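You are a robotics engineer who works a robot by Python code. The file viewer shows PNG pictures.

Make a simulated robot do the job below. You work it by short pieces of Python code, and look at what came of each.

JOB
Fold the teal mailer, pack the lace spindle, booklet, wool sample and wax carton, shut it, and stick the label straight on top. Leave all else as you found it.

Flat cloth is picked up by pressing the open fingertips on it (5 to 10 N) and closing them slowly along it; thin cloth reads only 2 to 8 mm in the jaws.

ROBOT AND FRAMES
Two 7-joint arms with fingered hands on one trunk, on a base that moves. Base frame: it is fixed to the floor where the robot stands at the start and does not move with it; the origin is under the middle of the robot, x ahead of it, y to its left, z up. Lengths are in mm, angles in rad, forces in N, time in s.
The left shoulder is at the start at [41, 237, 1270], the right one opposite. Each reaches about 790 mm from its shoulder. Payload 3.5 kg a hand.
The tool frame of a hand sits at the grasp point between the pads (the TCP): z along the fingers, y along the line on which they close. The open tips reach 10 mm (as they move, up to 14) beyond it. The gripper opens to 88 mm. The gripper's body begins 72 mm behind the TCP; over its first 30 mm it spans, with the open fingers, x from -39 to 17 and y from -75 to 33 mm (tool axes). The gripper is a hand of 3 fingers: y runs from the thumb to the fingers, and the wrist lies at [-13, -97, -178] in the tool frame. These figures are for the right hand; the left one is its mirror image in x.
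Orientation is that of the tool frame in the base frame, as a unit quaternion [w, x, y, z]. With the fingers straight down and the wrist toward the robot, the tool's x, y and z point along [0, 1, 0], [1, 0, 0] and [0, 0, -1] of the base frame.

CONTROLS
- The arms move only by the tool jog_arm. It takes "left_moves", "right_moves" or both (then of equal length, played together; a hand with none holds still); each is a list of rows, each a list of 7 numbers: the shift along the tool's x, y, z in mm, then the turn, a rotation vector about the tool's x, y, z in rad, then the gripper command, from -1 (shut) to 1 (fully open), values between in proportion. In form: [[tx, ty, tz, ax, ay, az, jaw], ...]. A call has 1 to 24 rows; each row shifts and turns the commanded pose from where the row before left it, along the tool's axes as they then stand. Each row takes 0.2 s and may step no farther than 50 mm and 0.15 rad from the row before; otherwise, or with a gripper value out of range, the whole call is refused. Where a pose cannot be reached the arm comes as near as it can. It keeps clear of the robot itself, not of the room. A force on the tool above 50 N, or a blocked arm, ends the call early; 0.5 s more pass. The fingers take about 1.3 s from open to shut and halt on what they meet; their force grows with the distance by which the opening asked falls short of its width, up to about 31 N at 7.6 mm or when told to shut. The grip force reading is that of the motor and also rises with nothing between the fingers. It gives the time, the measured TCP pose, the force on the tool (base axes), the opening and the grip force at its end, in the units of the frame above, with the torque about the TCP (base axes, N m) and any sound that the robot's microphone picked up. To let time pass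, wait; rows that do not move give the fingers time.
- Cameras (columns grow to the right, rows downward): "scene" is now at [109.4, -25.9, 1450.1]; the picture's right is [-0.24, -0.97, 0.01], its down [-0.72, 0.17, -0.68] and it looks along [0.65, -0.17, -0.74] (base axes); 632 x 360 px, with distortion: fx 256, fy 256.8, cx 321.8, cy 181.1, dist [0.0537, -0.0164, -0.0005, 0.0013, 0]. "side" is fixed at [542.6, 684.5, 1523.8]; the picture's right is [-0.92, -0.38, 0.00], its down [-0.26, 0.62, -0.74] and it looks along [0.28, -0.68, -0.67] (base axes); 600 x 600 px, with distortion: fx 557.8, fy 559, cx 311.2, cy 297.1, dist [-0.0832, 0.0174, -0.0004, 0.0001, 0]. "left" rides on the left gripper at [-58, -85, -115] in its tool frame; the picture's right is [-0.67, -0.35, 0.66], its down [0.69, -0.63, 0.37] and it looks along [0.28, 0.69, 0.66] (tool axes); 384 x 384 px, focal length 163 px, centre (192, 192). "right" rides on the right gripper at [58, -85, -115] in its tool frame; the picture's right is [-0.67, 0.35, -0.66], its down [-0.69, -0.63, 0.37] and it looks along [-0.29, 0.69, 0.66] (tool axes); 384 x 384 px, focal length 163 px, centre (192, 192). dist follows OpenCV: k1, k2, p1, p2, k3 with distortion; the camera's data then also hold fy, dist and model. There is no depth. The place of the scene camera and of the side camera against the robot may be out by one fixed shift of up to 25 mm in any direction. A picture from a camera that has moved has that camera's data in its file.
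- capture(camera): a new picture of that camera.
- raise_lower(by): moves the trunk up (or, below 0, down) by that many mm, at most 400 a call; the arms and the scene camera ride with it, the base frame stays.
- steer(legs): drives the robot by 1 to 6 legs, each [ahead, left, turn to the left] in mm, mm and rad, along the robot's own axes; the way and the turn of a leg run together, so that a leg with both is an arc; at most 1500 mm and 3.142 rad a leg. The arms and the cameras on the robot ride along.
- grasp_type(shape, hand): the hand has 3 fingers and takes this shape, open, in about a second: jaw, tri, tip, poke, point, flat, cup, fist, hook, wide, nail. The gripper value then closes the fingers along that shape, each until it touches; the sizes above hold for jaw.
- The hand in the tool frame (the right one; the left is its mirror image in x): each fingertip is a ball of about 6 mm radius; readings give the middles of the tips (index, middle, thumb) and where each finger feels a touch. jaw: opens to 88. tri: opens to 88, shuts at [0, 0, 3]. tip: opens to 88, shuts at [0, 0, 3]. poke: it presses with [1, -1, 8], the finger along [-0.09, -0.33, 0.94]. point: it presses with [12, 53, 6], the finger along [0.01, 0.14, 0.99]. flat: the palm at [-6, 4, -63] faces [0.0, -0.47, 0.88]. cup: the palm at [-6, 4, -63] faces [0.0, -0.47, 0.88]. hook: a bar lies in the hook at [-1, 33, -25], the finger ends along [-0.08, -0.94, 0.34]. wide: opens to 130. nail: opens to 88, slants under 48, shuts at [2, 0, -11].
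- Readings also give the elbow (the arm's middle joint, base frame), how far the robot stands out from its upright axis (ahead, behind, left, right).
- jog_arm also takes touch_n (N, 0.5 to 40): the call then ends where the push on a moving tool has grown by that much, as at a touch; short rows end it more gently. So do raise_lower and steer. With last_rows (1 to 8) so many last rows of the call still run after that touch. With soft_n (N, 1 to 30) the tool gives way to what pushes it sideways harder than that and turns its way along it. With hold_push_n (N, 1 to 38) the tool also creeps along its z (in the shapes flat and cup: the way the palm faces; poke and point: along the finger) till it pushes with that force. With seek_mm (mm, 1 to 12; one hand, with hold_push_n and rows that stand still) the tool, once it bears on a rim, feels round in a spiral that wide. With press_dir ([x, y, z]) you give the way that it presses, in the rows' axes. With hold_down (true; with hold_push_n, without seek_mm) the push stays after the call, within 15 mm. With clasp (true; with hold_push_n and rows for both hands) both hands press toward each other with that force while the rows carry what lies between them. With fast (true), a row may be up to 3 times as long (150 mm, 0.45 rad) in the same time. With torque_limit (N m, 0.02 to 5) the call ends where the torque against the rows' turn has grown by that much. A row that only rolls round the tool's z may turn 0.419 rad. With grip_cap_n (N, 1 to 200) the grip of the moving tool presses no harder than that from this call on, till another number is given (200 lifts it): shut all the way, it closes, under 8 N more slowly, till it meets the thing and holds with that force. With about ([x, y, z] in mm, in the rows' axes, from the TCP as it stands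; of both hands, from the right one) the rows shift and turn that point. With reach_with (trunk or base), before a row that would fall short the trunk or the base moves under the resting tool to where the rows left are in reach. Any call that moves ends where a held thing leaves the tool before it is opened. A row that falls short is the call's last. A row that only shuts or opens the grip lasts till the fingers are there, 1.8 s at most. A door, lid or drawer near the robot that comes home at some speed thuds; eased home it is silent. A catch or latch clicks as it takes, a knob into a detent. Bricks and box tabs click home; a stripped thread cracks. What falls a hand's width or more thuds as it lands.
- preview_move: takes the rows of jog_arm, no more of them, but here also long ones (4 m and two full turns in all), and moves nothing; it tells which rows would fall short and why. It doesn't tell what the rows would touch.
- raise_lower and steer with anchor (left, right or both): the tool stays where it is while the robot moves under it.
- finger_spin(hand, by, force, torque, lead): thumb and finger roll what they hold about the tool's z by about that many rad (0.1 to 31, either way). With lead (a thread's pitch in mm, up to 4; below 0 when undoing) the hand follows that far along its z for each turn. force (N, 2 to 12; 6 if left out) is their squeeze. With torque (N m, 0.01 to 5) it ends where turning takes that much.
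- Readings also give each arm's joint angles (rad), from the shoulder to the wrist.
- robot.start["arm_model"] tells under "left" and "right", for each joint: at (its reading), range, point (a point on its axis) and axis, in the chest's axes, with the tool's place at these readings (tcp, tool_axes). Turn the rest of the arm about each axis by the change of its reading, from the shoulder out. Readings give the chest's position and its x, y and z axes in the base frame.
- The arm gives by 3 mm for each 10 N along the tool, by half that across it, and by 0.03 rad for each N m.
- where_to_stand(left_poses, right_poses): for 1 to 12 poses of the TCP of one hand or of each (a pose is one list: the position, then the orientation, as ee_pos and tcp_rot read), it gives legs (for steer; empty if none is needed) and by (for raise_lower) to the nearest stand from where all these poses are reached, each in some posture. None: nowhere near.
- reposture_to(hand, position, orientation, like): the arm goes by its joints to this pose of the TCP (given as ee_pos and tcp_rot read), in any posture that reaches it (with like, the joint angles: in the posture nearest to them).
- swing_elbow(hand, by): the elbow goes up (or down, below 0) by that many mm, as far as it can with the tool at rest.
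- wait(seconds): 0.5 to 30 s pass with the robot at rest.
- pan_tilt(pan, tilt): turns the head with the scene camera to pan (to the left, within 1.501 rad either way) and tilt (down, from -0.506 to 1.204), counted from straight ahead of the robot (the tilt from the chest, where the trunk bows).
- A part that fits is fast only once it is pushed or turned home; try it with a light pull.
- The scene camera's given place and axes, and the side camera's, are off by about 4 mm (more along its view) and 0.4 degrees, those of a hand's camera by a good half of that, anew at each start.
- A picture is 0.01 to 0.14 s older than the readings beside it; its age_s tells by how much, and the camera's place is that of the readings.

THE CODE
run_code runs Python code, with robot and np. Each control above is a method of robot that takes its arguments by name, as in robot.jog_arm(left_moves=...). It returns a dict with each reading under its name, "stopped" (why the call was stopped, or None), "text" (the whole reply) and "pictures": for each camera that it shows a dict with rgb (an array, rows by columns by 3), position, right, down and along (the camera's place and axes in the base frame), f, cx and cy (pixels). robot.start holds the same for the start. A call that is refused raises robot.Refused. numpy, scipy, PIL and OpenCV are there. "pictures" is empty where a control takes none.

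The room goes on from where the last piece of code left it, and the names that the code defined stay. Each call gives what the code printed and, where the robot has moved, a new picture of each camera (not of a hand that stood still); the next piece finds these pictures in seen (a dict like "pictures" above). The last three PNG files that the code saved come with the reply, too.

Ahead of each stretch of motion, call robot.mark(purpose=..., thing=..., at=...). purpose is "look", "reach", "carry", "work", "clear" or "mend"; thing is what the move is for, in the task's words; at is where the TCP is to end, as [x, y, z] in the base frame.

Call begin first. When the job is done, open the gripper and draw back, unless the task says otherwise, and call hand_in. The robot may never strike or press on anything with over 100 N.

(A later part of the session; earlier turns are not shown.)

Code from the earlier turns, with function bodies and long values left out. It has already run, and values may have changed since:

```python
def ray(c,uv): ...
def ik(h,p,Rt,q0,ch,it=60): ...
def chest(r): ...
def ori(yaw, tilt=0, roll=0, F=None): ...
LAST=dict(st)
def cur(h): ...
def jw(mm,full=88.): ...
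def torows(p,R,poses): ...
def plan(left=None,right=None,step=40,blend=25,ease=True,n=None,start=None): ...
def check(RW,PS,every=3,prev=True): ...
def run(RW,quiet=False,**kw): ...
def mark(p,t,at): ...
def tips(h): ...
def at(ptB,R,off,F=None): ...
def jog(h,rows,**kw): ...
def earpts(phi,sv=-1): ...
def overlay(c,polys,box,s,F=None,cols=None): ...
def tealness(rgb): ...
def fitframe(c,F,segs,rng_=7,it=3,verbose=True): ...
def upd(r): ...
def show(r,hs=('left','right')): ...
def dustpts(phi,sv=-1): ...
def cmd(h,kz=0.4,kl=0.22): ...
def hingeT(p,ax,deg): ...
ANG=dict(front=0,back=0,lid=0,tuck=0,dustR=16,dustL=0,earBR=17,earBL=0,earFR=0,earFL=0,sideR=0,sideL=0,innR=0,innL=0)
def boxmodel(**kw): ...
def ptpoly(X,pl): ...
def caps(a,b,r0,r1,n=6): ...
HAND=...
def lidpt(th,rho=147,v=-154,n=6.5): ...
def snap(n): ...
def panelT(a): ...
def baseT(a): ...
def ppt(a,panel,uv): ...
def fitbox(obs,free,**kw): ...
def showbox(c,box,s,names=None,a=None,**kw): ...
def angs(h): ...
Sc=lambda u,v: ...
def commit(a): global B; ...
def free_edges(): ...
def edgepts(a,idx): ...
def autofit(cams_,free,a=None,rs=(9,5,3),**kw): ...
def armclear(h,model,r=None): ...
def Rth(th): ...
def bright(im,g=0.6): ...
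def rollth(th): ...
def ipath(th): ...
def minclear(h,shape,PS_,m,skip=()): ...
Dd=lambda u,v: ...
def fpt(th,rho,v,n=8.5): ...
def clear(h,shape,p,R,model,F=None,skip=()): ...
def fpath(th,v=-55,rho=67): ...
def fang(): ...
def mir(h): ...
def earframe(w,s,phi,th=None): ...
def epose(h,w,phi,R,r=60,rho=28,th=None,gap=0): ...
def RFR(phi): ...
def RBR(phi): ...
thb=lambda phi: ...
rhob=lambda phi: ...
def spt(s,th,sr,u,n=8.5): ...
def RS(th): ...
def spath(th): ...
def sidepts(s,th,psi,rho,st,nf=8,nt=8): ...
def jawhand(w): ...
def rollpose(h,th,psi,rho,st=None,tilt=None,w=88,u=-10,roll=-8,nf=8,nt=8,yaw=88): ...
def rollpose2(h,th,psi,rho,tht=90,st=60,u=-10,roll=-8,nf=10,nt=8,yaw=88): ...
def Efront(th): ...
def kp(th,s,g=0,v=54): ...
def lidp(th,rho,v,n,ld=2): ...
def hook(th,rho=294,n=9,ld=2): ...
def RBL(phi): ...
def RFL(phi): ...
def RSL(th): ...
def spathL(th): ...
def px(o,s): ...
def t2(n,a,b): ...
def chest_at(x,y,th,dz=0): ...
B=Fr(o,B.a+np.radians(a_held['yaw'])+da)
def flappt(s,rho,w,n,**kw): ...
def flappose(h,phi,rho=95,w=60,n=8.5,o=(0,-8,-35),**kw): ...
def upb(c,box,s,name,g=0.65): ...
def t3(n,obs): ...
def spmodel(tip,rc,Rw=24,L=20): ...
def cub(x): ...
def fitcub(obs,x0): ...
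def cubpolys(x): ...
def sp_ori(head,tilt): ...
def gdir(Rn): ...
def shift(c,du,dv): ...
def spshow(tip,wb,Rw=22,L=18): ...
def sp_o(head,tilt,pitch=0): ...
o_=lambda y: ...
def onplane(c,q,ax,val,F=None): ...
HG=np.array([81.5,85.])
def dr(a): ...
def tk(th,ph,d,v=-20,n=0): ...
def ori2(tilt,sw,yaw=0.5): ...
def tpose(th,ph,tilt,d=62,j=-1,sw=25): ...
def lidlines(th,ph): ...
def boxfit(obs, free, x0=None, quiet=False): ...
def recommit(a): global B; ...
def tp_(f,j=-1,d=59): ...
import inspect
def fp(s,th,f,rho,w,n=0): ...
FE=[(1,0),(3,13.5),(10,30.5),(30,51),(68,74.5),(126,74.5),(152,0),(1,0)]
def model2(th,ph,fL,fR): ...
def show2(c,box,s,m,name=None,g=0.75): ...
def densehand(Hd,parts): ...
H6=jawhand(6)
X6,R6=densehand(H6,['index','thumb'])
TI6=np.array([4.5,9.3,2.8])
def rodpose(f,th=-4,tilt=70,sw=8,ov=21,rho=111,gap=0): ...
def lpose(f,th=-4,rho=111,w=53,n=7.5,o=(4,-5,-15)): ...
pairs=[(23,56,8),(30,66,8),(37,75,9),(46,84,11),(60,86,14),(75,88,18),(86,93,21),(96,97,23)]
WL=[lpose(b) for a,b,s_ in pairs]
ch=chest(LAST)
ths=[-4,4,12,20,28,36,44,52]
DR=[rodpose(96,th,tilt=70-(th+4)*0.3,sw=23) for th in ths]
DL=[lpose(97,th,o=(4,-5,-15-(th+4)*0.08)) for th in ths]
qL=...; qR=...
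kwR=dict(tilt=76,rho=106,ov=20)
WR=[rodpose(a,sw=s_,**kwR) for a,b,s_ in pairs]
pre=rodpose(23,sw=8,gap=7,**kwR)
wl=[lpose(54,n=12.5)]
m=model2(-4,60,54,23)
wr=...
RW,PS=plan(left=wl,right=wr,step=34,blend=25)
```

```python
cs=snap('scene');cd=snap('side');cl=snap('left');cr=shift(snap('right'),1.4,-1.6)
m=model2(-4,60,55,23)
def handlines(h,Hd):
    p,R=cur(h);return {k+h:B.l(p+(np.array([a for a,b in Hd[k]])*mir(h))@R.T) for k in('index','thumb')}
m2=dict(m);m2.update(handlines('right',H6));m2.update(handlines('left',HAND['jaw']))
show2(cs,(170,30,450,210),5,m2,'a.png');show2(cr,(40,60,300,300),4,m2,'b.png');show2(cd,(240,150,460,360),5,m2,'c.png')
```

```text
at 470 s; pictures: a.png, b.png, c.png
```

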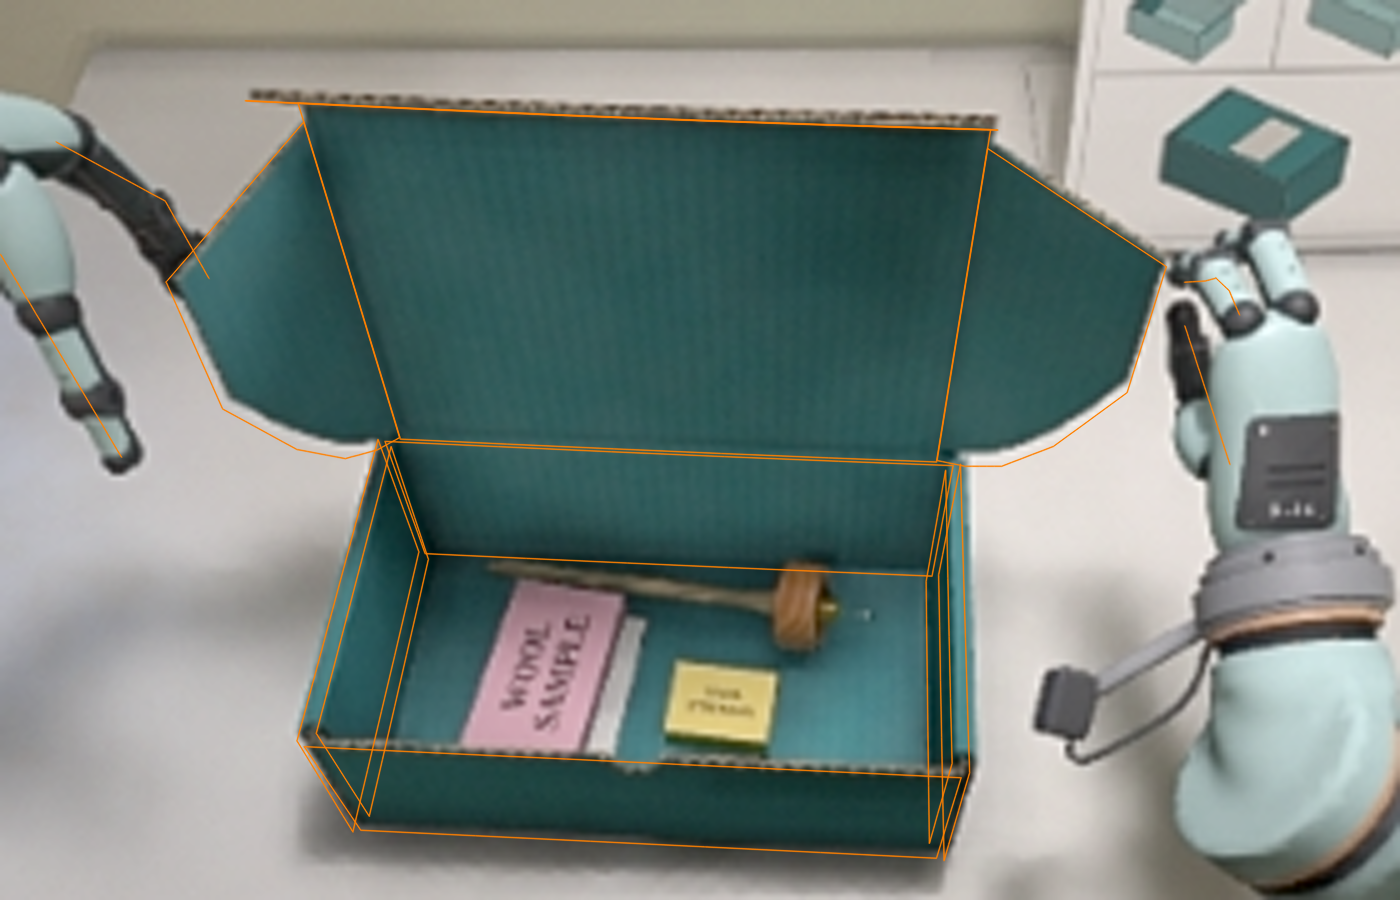

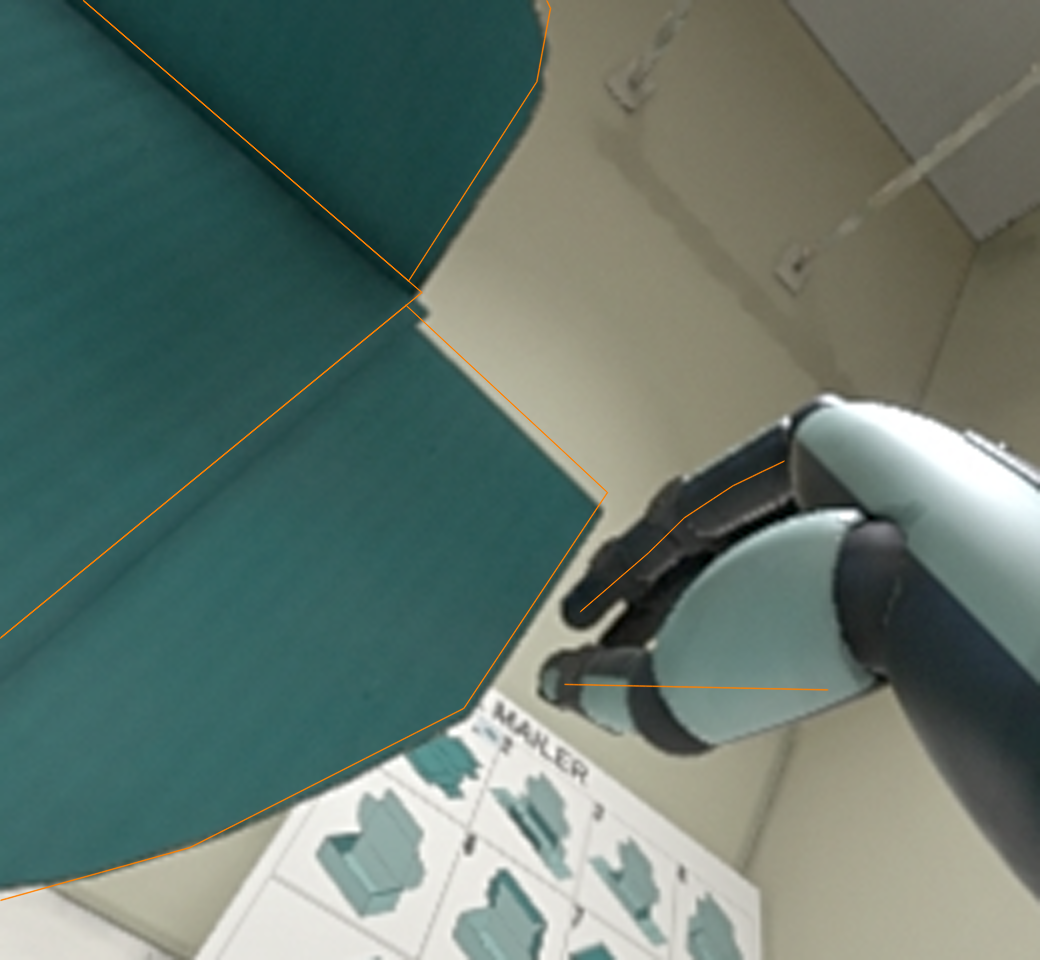

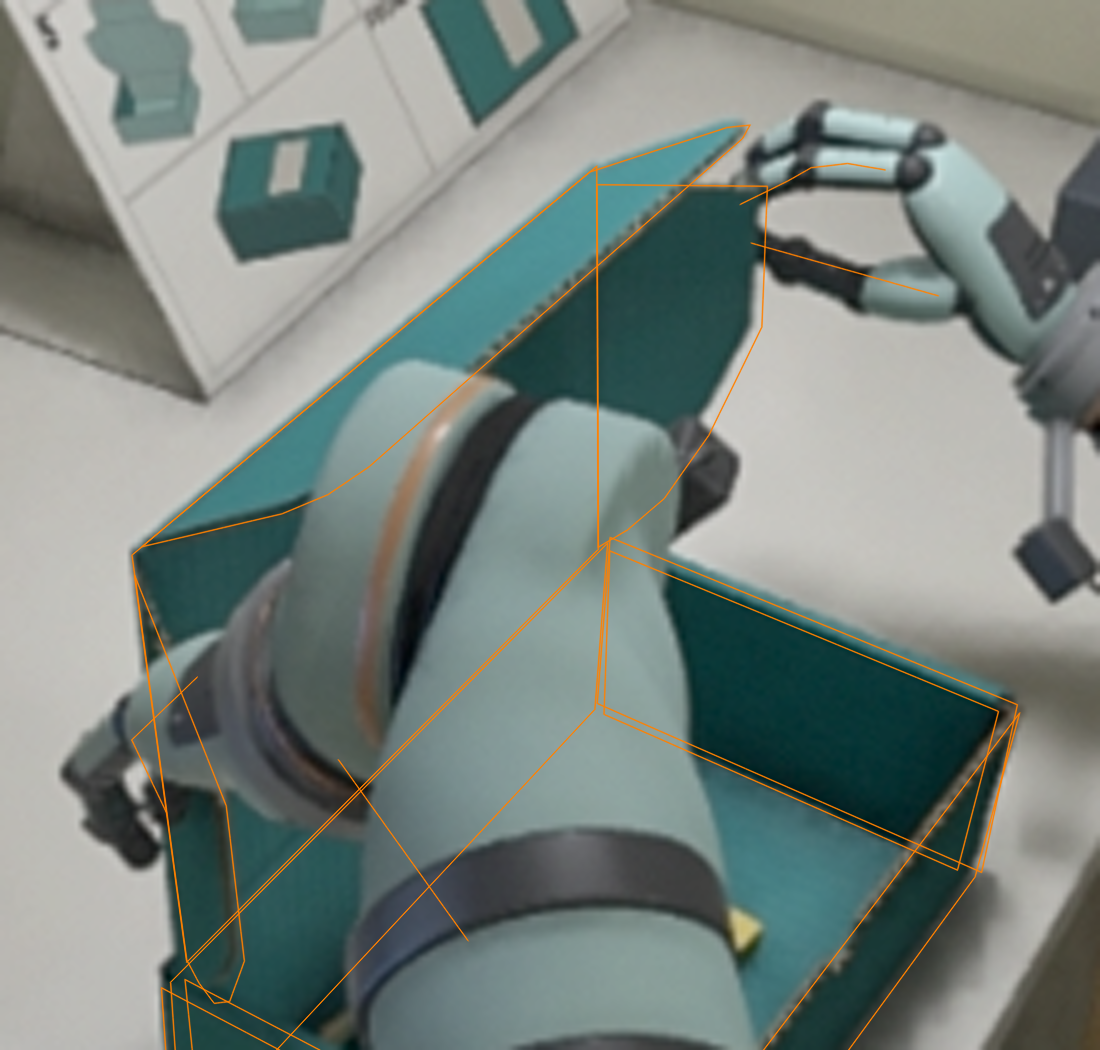

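```python
kwR=dict(tilt=76,rho=104,ov=23)
seq=[(23,55,8),(28,63,8),(34,72,8.5),(41,80,10),(49,84,12),(57,86,13.5),(65,87,15),(73,88,17.5),(80,90,19.5),(87,93,21.5),(93,95.5,22.5),(96,97,23)]
PS={'right':[rodpose(a,sw=s_,**kwR) for a,b,s_ in seq],'left':[lpose(b) for a,b,s_ in seq]}
RW={h:torows(*cur(h),PS[h]) for h in PS}
for h in RW: RW[h]+= [[0,0,0,0,0,0,RW[h][-1][6]]]*2
print(np.round(RW['right'],2));print(np.round(RW['left'],2))
print(clear('right',H6,*PS['right'][-1][:2],model2(-4,61,97,96)))
mark('work','dust flaps of the teal mailer',PS['right'][-1][0])
r=run(RW)
print(tips('right'),tips('left'),B.l(PS['right'][-1][0]),B.l(PS['left'][-1][0]))
```

```text
[[ 6.5 -2.8  5.5  0.   0.   0.  -0.9]
 [ 3.6 -1.  -5.3  0.   0.   0.  -0.9]
 [ 5.  -1.2 -5.9  0.   0.   0.  -0.9]
 [ 7.1 -1.2 -6.   0.   0.   0.  -0.9]
 [ 9.2 -1.3 -5.5 -0.   0.  -0.  -0.9]
 [10.  -1.1 -4.  -0.   0.   0.  -0.9]
 [10.5 -0.9 -2.4  0.   0.  -0.  -0.9]
 [11.3 -0.7 -0.6 -0.   0.   0.  -0.9]
 [ 8.1 -0.4  0.5  0.   0.  -0.  -0.9]
 [ 6.3 -0.2  1.3  0.   0.   0.  -0.9]
 [ 5.1  0.   2.1 -0.   0.   0.  -0.9]
 [ 2.4  0.1  1.4 -0.   0.   0.  -0.9]
 [ 0.   0.   0.   0.   0.   0.  -0.9]
 [ 0.   0.   0.   0.   0.   0.  -0.9]]
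[[-3.9 -3.7  0.2 -0.   0.  -0.   1. ]
 [-5.4 -5.   1.5  0.   0.   0.   1. ]
 [-6.8 -4.6  1.9  0.   0.   0.   1. ]
 [-6.5 -3.1  1.8  0.   0.   0.   1. ]
 [-3.4 -1.2  0.9  0.   0.   0.   1. ]
 [-1.7 -0.5  0.5  0.   0.   0.   1. ]
 [-0.9 -0.2  0.2  0.   0.   0.   1. ]
 [-0.9 -0.2  0.2  0.   0.   0.   1. ]
 [-1.8 -0.4  0.5  0.   0.   0.   1. ]
 [-2.7 -0.5  0.7  0.   0.   0.   1. ]
 [-2.2 -0.3  0.6  0.   0.   0.   1. ]
 [-1.4 -0.1  0.4  0.   0.   0.   1. ]
 [ 0.   0.   0.   0.   0.   0.   1. ]
 [ 0.   0.   0.   0.   0.   0.   1. ]]
{'palm': '43 dustR', 'wrist': '46 sideR', 'cam': '32 front', 'index': '-0 dustR', 'middle': '12 dustR', 'thumb': '5 dustR'}
t 473.6 stopped None
  left B [-13.3 131.1 207. ] F [0.4 1.  0.1] w 85.4 gf 0.0 elb [-271.2  409.6  318.1] q [ 59.  67. -39. 120.  92. -92.  94.]
     left_mean force [0.42, 1.15, -0.31]
     left_touch [[-8.3, 45.5, 8.3], None, None]
  right B [  34.  -133.3  181.8] F [ 0.4 -1.8  0.6] w 6.6 gf 0.0 elb [-184.4 -469.5  261.5] q [ 64.  50. -92. 113. -34. -97. 157.]
     right_mean force [-0.21, -1.71, 0.22]
     right_touch [[8.9, 10.3, 9.8], None, None]
[[  37.6 -127.   189.4]
 [  43.2 -140.5  189.4]
 [  33.5 -132.4  171.7]] [[ 29.  126.6 200.9]
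 [ 35.4 142.2 196.6]
 [-63.4 128.7 210.4]] [  34.7 -134.2  183.5] [-14.2 129.9 204.7]
at 474 s; pictures: scene, right, left, side
```

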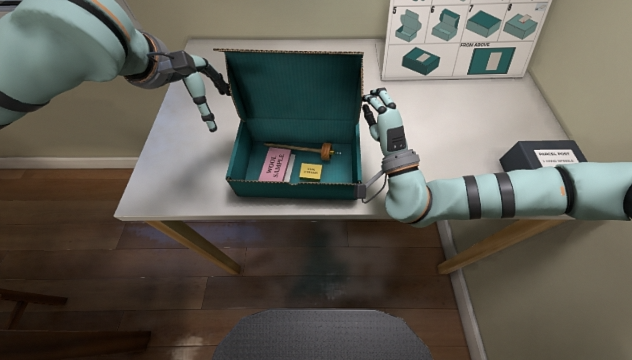

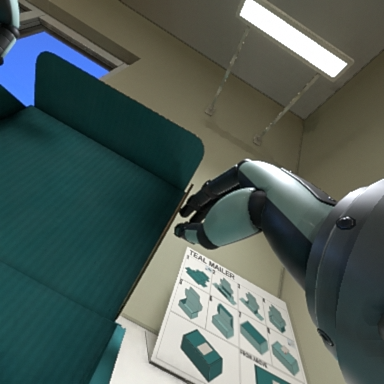

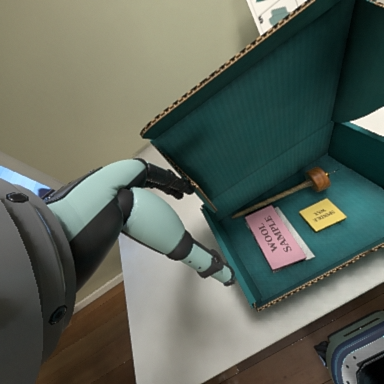

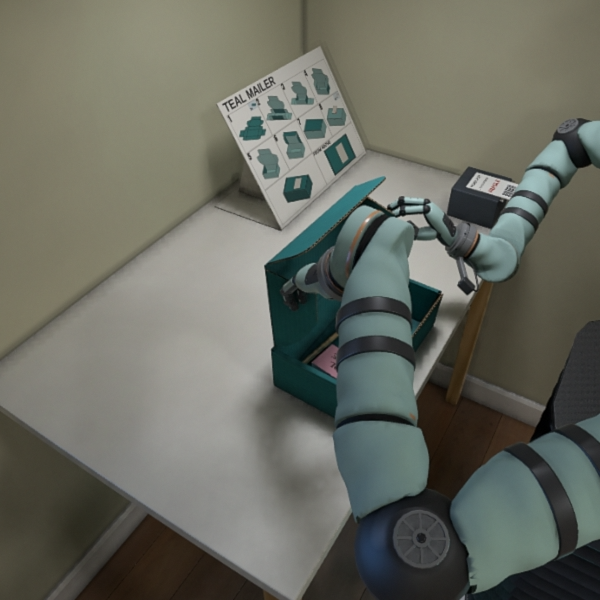

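```python
cs=snap('scene');cd=snap('side');cl=snap('left');cr=shift(snap('right'),1.4,-1.6)
upb(cs,(200,35,400,210),6,'a.png',0.6);upb(cr,(0,40,240,384),3,'b.png',0.55);upb(cl,(120,0,384,330),3,'c.png',0.6)
```

```text
at 474 s; pictures: a.png, b.png, c.png
```

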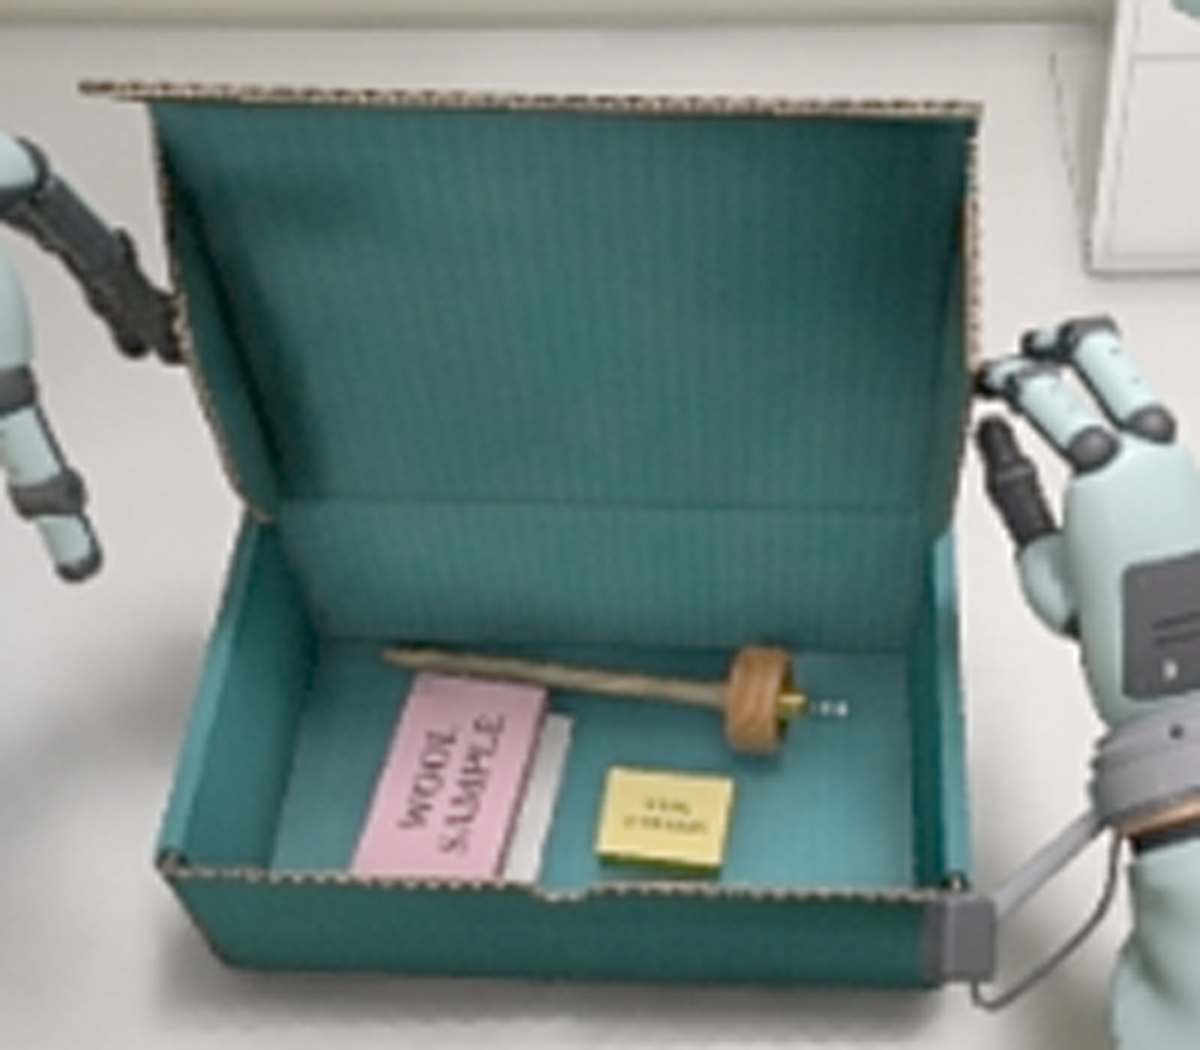

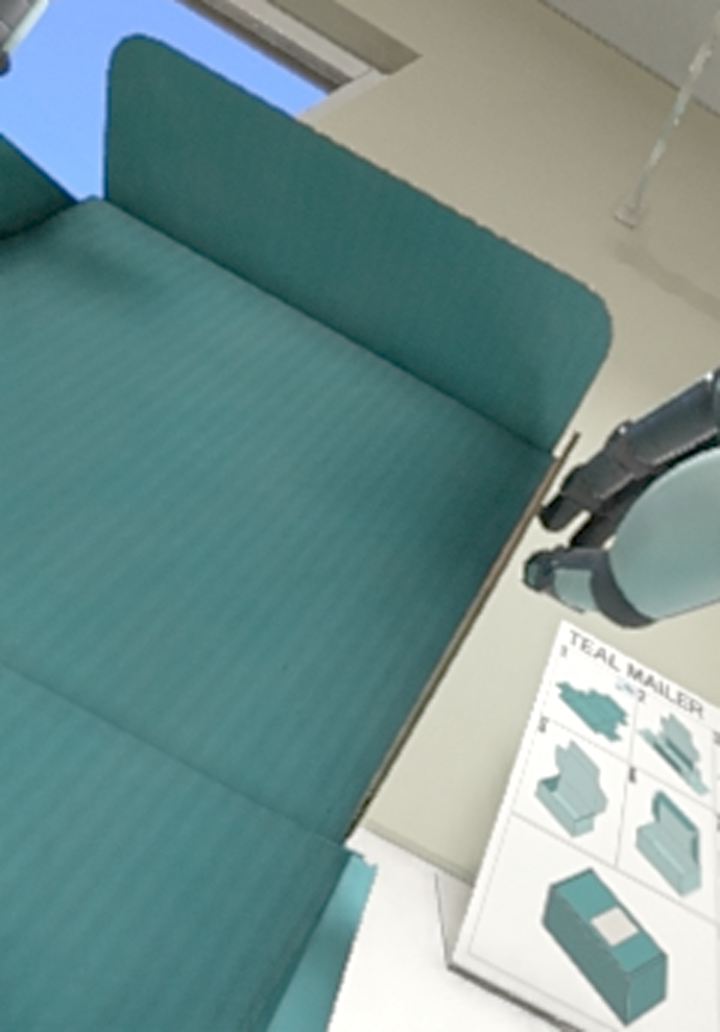

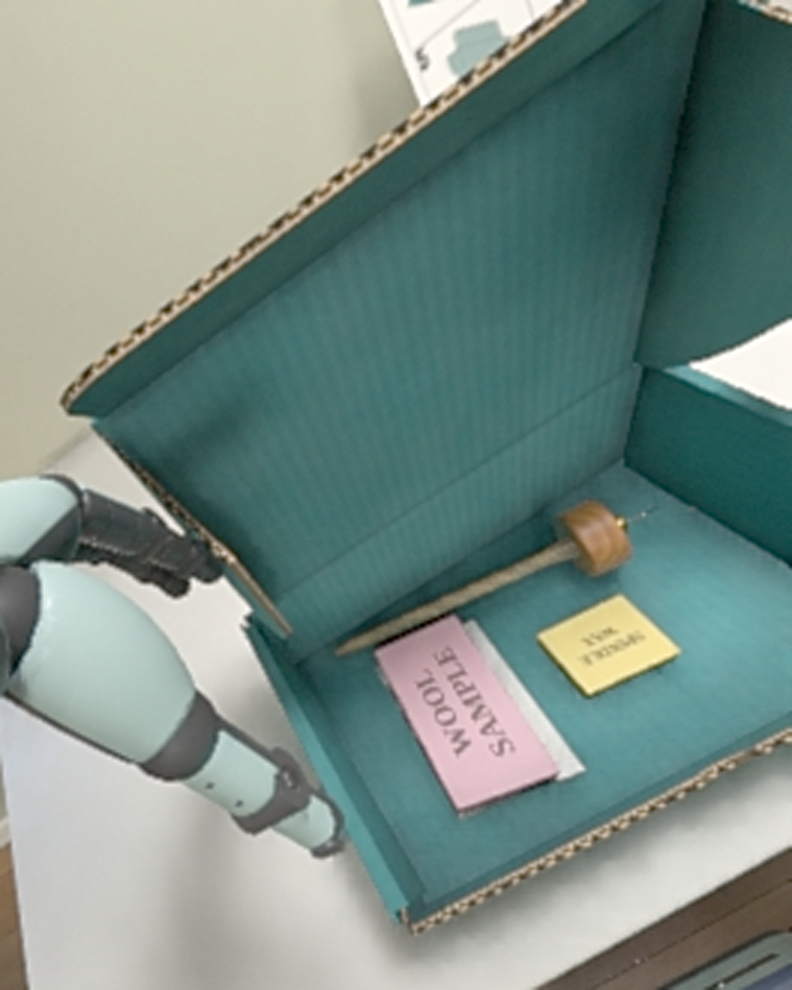

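```python
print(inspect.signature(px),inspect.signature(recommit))
a_=px((200,35),6);b_=px((0,40),3);c_=px((120,0),3)
obs=[(cs,'frontL',a_(166,872)),(cs,'botL',a_(224,967)),(cs,'botR',a_(940,992)),(cs,'backR',a_(945,522)),(cs,'floorBL',a_(318,634)),(cs,'floorBR',a_(905,653)),
     (cs,'ftopL',a_(176,325)),(cs,'flowL',a_(218,462)),(cs,'ftopR',a_(973,352)),
     (cr,'lidR',b_(556,455)),(cr,'lidL',b_(97,198)),(cr,'ftopR',b_(577,435)),(cr,'backR',b_(372,862)),
     (cl,'lidL',c_(92,421)),(cl,'frontL',c_(412,929)),(cl,'floorBR',c_(625,460)),(cl,'ftopL',c_(212,545)),(cl,'flowL',c_(288,636))]
a=boxfit(obs,['du','dv','yaw','th','fL','fR'],dict(th=-4,ph=60,fL=97,fR=95))
a2=boxfit(obs,['du','dv','yaw','pitch','th','fL','fR'],dict(th=-4,ph=60,fL=97,fR=95))
```

```text
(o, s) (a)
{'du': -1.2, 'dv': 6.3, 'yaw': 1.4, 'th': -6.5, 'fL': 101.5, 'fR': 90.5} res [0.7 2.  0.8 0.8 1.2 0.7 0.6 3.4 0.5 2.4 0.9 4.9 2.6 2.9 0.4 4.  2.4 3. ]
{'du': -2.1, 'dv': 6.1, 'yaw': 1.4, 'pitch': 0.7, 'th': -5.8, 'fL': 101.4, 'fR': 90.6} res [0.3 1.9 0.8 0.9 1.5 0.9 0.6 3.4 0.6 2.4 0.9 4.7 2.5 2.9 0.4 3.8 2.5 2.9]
at 474 s; pictures: none, as the robot has not moved
```

```python
recommit(a);ANG.update(lid=-6,dustL=101.5,dustR=90.5,tuck=60)
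def lidco(P,th):
    d=np.array([P[0],P[2]])-HG;return d@dr(th),d@dr(th+90)
tR=tips('right')[0];tL=tips('left')[0];print(tR,tL,lidco(tR,-6),lidco(tL,-6),angs('left'),angs('right'),LAST['left_fingertips'])
offR=np.array(LAST['right_fingertips'][0]);offL=np.array(LAST['left_fingertips'][0])
rR,wR=lidco(tR,-6);rL,wL=lidco(tL,-6)
def onlid(th,rho,w,v): q=HG+rho*dr(th)+w*dr(th+90);return np.array([q[0],v,q[1]])
def dragR(th,dv=3.5):
    k=(th+6)/56;R=ori2(76-36*k,23,-1.4);return at(onlid(th,rR,wR,tR[1]+dv),R,offR),R,jw(6)
def dragL(th,dv=-2.5):
    k=(th+6)/56;R=ori(3+11*k,-5,-15-9*k);return at(onlid(th,rL,wL,tL[1]+dv),R,offL),R,1.0
qR=np.array(LAST['right_joint angles']);qL=np.array(LAST['left_joint angles']);ch=chest(LAST)
for th in (-6,2,10,18,26,34,42,50):
    wr,wl=dragR(th),dragL(th);m=model2(th,61,104,94)
    qR,e1,_,pR=ik('right',wr[0],wr[1],qR,ch);qL,e2,_,pL=ik('left',wl[0],wl[1],qL,ch)
    print(th,'R',B.l(wr[0]),round(e1,1),np.round(qR*57.3),clear('right',H6,wr[0],wr[1],m));print('     L',B.l(wl[0]),round(e2,1),np.round(qL*57.3),clear('left','jaw',wl[0],wl[1],m))
```

```text
frame in table [-55.4 -48.5   0. ] -2.1
[  35.6 -134.2  189.4] [ 33.1 119.5 200.9] (np.float64(99.05678123152765), np.float64(56.539401009663)) (np.float64(110.23786455883076), np.float64(60.234158333107786)) [  2.7 -14.8  -4.8] [21.2  5.4 77.2] [[-5.7, 42.4, 4.2], [10.0, 49.9, 3.9], [0.3, -50.3, 0.6]]
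-6 R [  31.9 -137.   181.8] 0.0 [ 64.  50. -92. 112. -34. -97. 157.] {'palm': '47 dustR', 'wrist': '45 sideR', 'cam': '32 front', 'index': '1 dustR', 'middle': '14 dustR', 'thumb': '6 dustR'}
     L [ -9.1 122.4 207.1] 0.0 [ 59.  66. -39. 119.  92. -92.  95.] {'palm': '23 tuck', 'wrist': '72 tuck', 'cam': '109 tuck', 'index': '-3 dustL', 'middle': '10 dustL', 'thumb': '58 tuck'}
2 R [  17.1 -137.   174.7] 0.0 [ 63.  51. -92. 117. -30. -97. 155.] {'palm': '43 dustR', 'wrist': '52 sideR', 'cam': '50 front', 'index': '1 dustR', 'middle': '14 dustR', 'thumb': '6 dustR'}
     L [-24.9 121.3 199. ] 0.0 [ 57.  68. -38. 123.  90. -91.  99.] {'palm': '18 tuck', 'wrist': '63 tuck', 'cam': '99 tuck', 'index': '-2 dustL', 'middle': '10 dustL', 'thumb': '48 tuck'}
10 R [   3.5 -136.9  165.8] 0.0 [ 62.  52. -91. 121. -25. -97. 153.] {'palm': '40 dustR', 'wrist': '57 sideR', 'cam': '67 front', 'index': '1 dustR', 'middle': '14 dustR', 'thumb': '6 dustR'}
     L [-39.4 120.3 188.9] 0.0 [ 54.  69. -38. 127.  87. -90. 102.] {'palm': '14 tuck', 'wrist': '55 tuck', 'cam': '91 tuck', 'index': '-2 dustL', 'middle': '11 dustL', 'thumb': '38 tuck'}
18 R [  -8.6 -136.9  155.3] 0.0 [ 61.  52. -91. 124. -21. -96. 151.] {'palm': '39 dustR', 'wrist': '61 sideR', 'cam': '80 front', 'index': '1 dustR', 'middle': '14 dustR', 'thumb': '7 dustR'}
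     L [-52.4 119.3 176.8] 0.0 [ 51.  70. -38. 130.  83. -88. 106.] {'palm': '11 tuck', 'wrist': '49 tuck', 'cam': '84 tuck', 'index': '-2 dustL', 'middle': '11 dustL', 'thumb': '28 tuck'}
26 R [ -19.  -136.9  143.3] 0.0 [ 60.  53. -91. 126. -17. -96. 150.] {'palm': '40 dustR', 'wrist': '64 sideR', 'cam': '91 front', 'index': '1 dustR', 'middle': '14 dustR', 'thumb': '7 dustR'}
     L [-63.6 118.2 163.1] 0.0 [ 47.  70. -38. 133.  79. -87. 109.] {'palm': '10 tuck', 'wrist': '44 tuck', 'cam': '79 tuck', 'index': '-2 dustL', 'middle': '11 dustL', 'thumb': '20 tuck'}
34 R [ -27.5 -136.9  130.2] 0.0 [ 60.  53. -90. 128. -13. -95. 149.] {'palm': '35 tuck', 'wrist': '66 sideR', 'cam': '98 front', 'index': '1 dustR', 'middle': '14 dustR', 'thumb': '7 dustR'}
     L [-72.7 117.2 148. ] 0.0 [ 43.  70. -38. 135.  75. -86. 111.] {'palm': '10 tuck', 'wrist': '41 tuck', 'cam': '78 tuck', 'index': '-1 dustL', 'middle': '12 dustL', 'thumb': '13 tuck'}
42 R [ -34.  -136.9  116.1] 0.0 [ 59.  53. -90. 129.  -8. -94. 149.] {'palm': '32 tuck', 'wrist': '58 tuck', 'cam': '81 tuck', 'index': '1 dustR', 'middle': '14 dustR', 'thumb': '7 dustR'}
     L [-79.7 116.1 131.7] 0.0 [ 40.  69. -38. 136.  70. -84. 113.] {'palm': '11 tuck', 'wrist': '40 tuck', 'cam': '80 tuck', 'index': '-1 dustL', 'middle': '12 dustL', 'thumb': '7 tuck'}
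50 R [ -38.3 -136.9  101.3] 0.0 [ 59.  53. -90. 129.  -4. -92. 148.] {'palm': '30 dustR', 'wrist': '47 tuck', 'cam': '63 tuck', 'index': '1 dustR', 'middle': '13 sideR', 'thumb': '4 sideR'}
     L [-84.3 115.  114.6] 0.0 [ 36.  68. -39. 136.  65. -83. 115.] {'palm': '12 tuck', 'wrist': '41 tuck', 'cam': '83 tuck', 'index': '-1 dustL', 'middle': '13 dustL', 'thumb': '3 tuck'}
at 474 s; pictures: none, as the robot has not moved
```

```python
def dragR(th,dv=3.5):
    k=(th+6)/56;R=ori2(76-46*k,23,-1.4);return at(onlid(th,rR,wR,tR[1]+dv),R,offR),R,jw(6)
def dragL(th,dv=-2):
    k=(th+6)/56;R=ori(2.7-12*k,-5,-15-7*k);return at(onlid(th,rL,wL,tL[1]+dv),R,offL),R,1.0
for th in (10,26,34,42,48):
    wr,wl=dragR(th),dragL(th);m=model2(th,61,104,94)
    print(th,'R',B.l(wr[0]),clear('right',H6,wr[0],wr[1],m));print('     L',B.l(wl[0]),clear('left','jaw',wl[0],wl[1],m))
ths=[-6,-4,0,5,10,15,20,24,26]
PS={'right':[dragR(t_) for t_ in ths],'left':[dragL(t_) for t_ in ths]}
RW={h:torows(*cur(h),PS[h]) for h in PS}
for h in RW: RW[h]+= [[0,0,0,0,0,0,RW[h][-1][6]]]*2
mark('work','lid of the teal mailer',PS['right'][-1][0])
r=run(RW)
print(tips('right'),tips('left'),B.l(PS['right'][-1][0]),B.l(PS['left'][-1][0]))
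```

```text
10 R [   3.2 -136.9  166.1] {'palm': '40 dustR', 'wrist': '61 sideR', 'cam': '73 front', 'index': '1 dustR', 'middle': '14 dustR', 'thumb': '6 dustR'}
     L [-38.7 125.8 189. ] {'palm': '14 tuck', 'wrist': '56 tuck', 'cam': '92 tuck', 'index': '-3 dustL', 'middle': '10 dustL', 'thumb': '39 tuck'}
26 R [ -19.5 -136.9  144. ] {'palm': '39 tuck', 'wrist': '72 sideR', 'cam': '101 front', 'index': '1 dustR', 'middle': '14 dustR', 'thumb': '7 dustR'}
     L [-62.1 128.5 163.3] {'palm': '14 tuck', 'wrist': '49 tuck', 'cam': '83 tuck', 'index': '-3 dustL', 'middle': '10 dustL', 'thumb': '26 tuck'}
34 R [ -28.1 -136.9  131. ] {'palm': '33 tuck', 'wrist': '65 tuck', 'cam': '90 tuck', 'index': '1 dustR', 'middle': '14 dustR', 'thumb': '7 dustR'}
     L [-70.9 129.8 148.2] {'palm': '15 tuck', 'wrist': '50 tuck', 'cam': '82 tuck', 'index': '-3 dustL', 'middle': '10 dustL', 'thumb': '24 tuck'}
42 R [ -34.6 -136.9  117.2] {'palm': '31 tuck', 'wrist': '50 tuck', 'cam': '69 tuck', 'index': '1 dustR', 'middle': '14 dustR', 'thumb': '7 dustR'}
     L [-77.5 131.1 131.9] {'palm': '17 tuck', 'wrist': '51 tuck', 'cam': '84 tuck', 'index': '-3 dustL', 'middle': '10 dustL', 'thumb': '23 tuck'}
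48 R [ -38.  -136.9  106.3] {'palm': '28 dustR', 'wrist': '43 tuck', 'cam': '57 tuck', 'index': '1 dustR', 'middle': '14 dustR', 'thumb': '7 dustR'}
     L [-80.8 132.1 119.2] {'palm': '18 tuck', 'wrist': '53 tuck', 'cam': '87 tuck', 'index': '-3 dustL', 'middle': '10 dustL', 'thumb': '22 tuck'}
t 475.9 stopped None
  left B [-62.6 126.7 162.2] F [ 0.7  0.  -0.7] w 87.7 gf 0.0 elb [-313.9  432.7  294.9] q [ 44.  71. -34. 129.  86. -79.  85.]
     left_mean force [0.27, -0.06, 0.41]
  right B [ -18.7 -137.9  144.8] F [ 0.1 -0.2  0.5] w 7.6 gf 0.2 elb [-204.7 -487.3  266.4] q [ 62.  54. -89. 130.  -9. -95. 148.]
     right_mean force [0.12, 0.13, -0.03]
[[ -12.  -132.3  150.5]
 [  -7.3 -145.4  147.5]
 [ -23.7 -136.8  136. ]] [[ -15.   116.7  158.4]
 [ -12.6  130.1  150.8]
 [-112.5  131.7  165.8]] [ -19.5 -136.9  144. ] [-62.1 128.5 163.3]
at 476 s; pictures: scene, right, left, side
```

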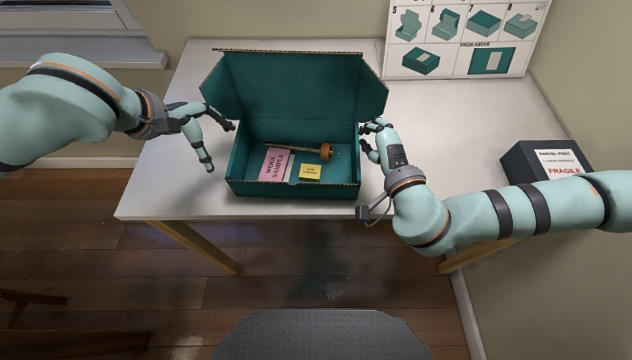

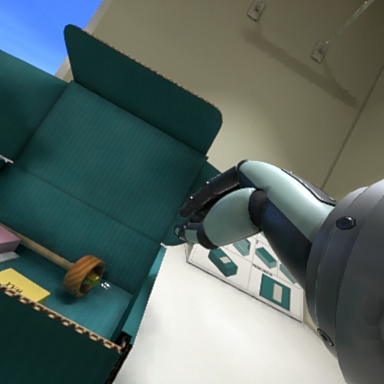

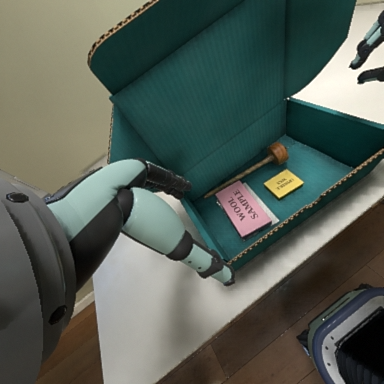

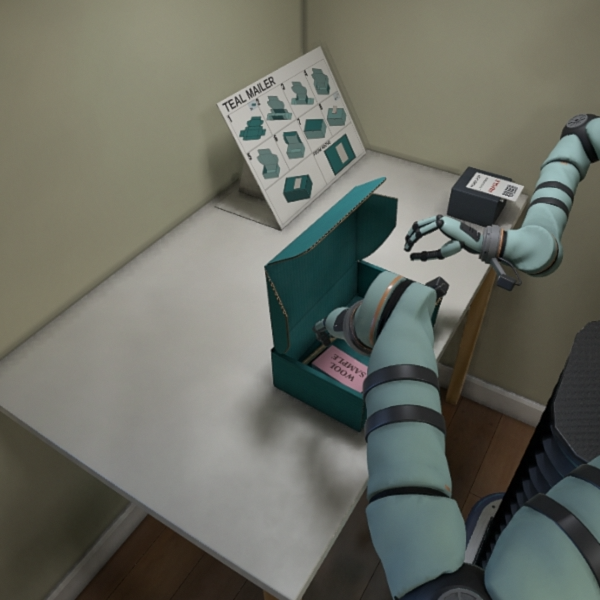

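```python
cs=snap('scene');cd=snap('side');cl=snap('left');cr=shift(snap('right'),1.4,-1.6)
m=model2(-5,60,57,52)
show2(cs,(185,35,405,210),6,m,'a.png',0.6);show2(cl,(70,0,384,300),4,m,'b.png',0.6);show2(cd,(250,165,450,440),4,m,'c.png',0.6)
```

```text
at 476 s; pictures: a.png, b.png, c.png
```

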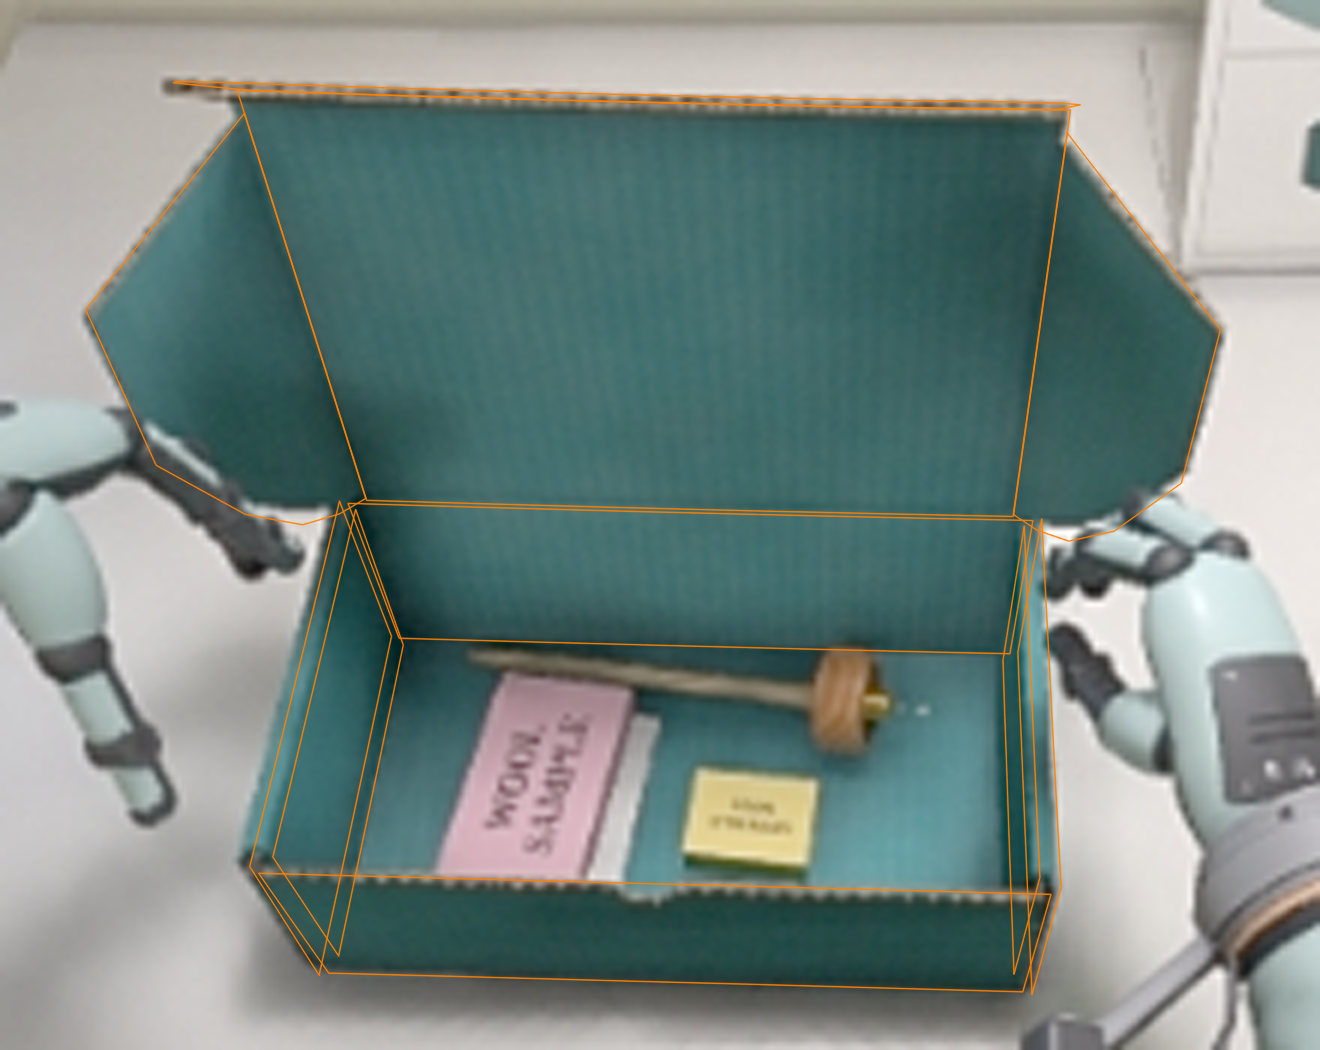

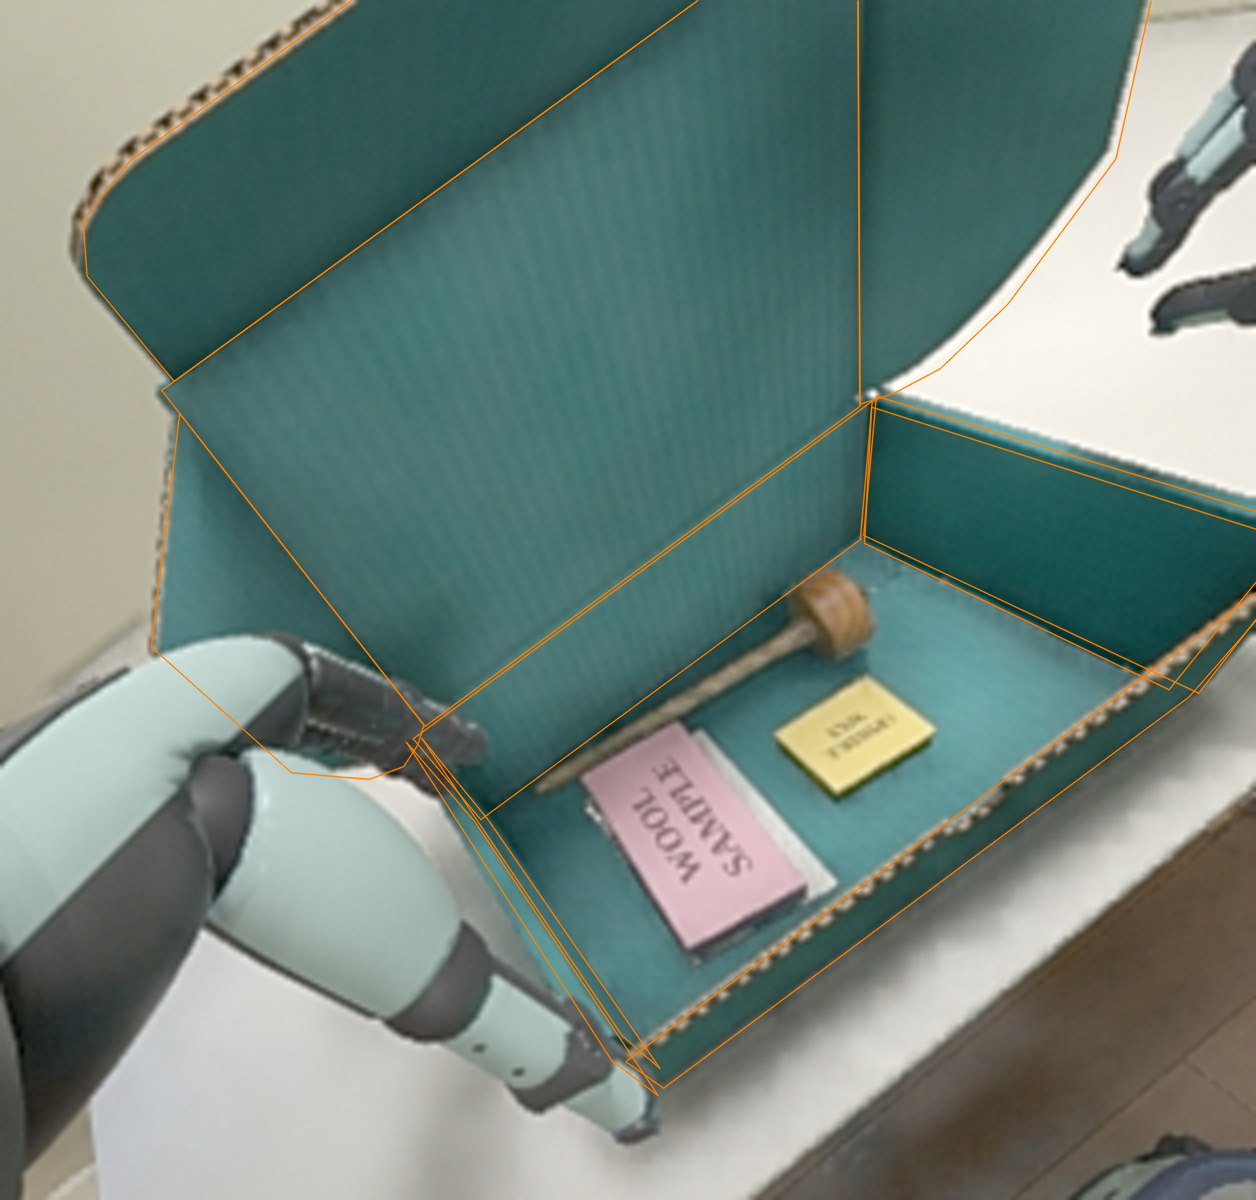

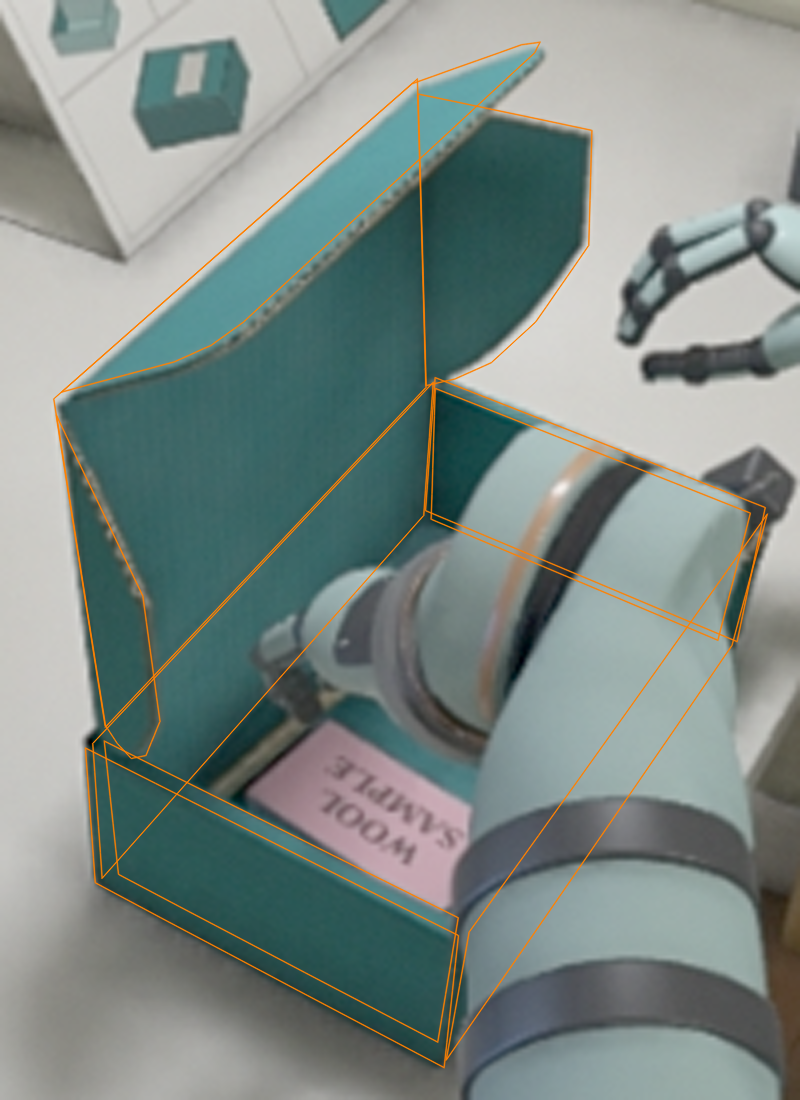

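```python
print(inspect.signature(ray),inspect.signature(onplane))
def onflap(c,q,s,th,f):
    o=B.w(fp(s,th,f,0,0));e1=B.w(fp(s,th,f,1,0))-o;e2=B.w(fp(s,th,f,0,1))-o
    d=np.array(ray(c,q)).reshape(-1,3)[-1];x=np.linalg.solve(np.c_[e1,e2,-d],np.array(c['position'])-o);return x[:2]
b_=px((70,0),4);a_=px((185,35),6);c_=px((250,165),4)
for q in [(880,388),(920,362),(960,330),(1000,292),(1050,228),(1108,150)]: print('left cam',np.round(onflap(cl,b_(*q),-1,-5,52),1))
for q in [(440,375),(490,352),(530,318),(560,280),(586,243),(591,131)]: print('side',np.round(onflap(cd,c_(*q),-1,-5,52),1))
for q in [(335,505),(290,505),(245,497),(200,478),(150,447),(86,313)]: print('scene L',np.round(onflap(cs,a_(*q),1,-5,57),1))
upb(cl,(330,30,384,100),14,'a.png',0.7);upb(cr,(160,180,260,270),10,'b.png',0.5)
```

```text
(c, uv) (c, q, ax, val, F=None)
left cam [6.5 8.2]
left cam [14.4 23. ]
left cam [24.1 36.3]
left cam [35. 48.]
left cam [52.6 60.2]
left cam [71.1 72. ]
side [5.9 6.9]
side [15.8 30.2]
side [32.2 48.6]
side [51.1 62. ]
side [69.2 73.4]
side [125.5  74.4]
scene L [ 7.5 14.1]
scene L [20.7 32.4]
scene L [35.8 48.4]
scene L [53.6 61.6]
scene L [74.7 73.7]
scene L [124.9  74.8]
at 476 s; pictures: a.png, b.png
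```

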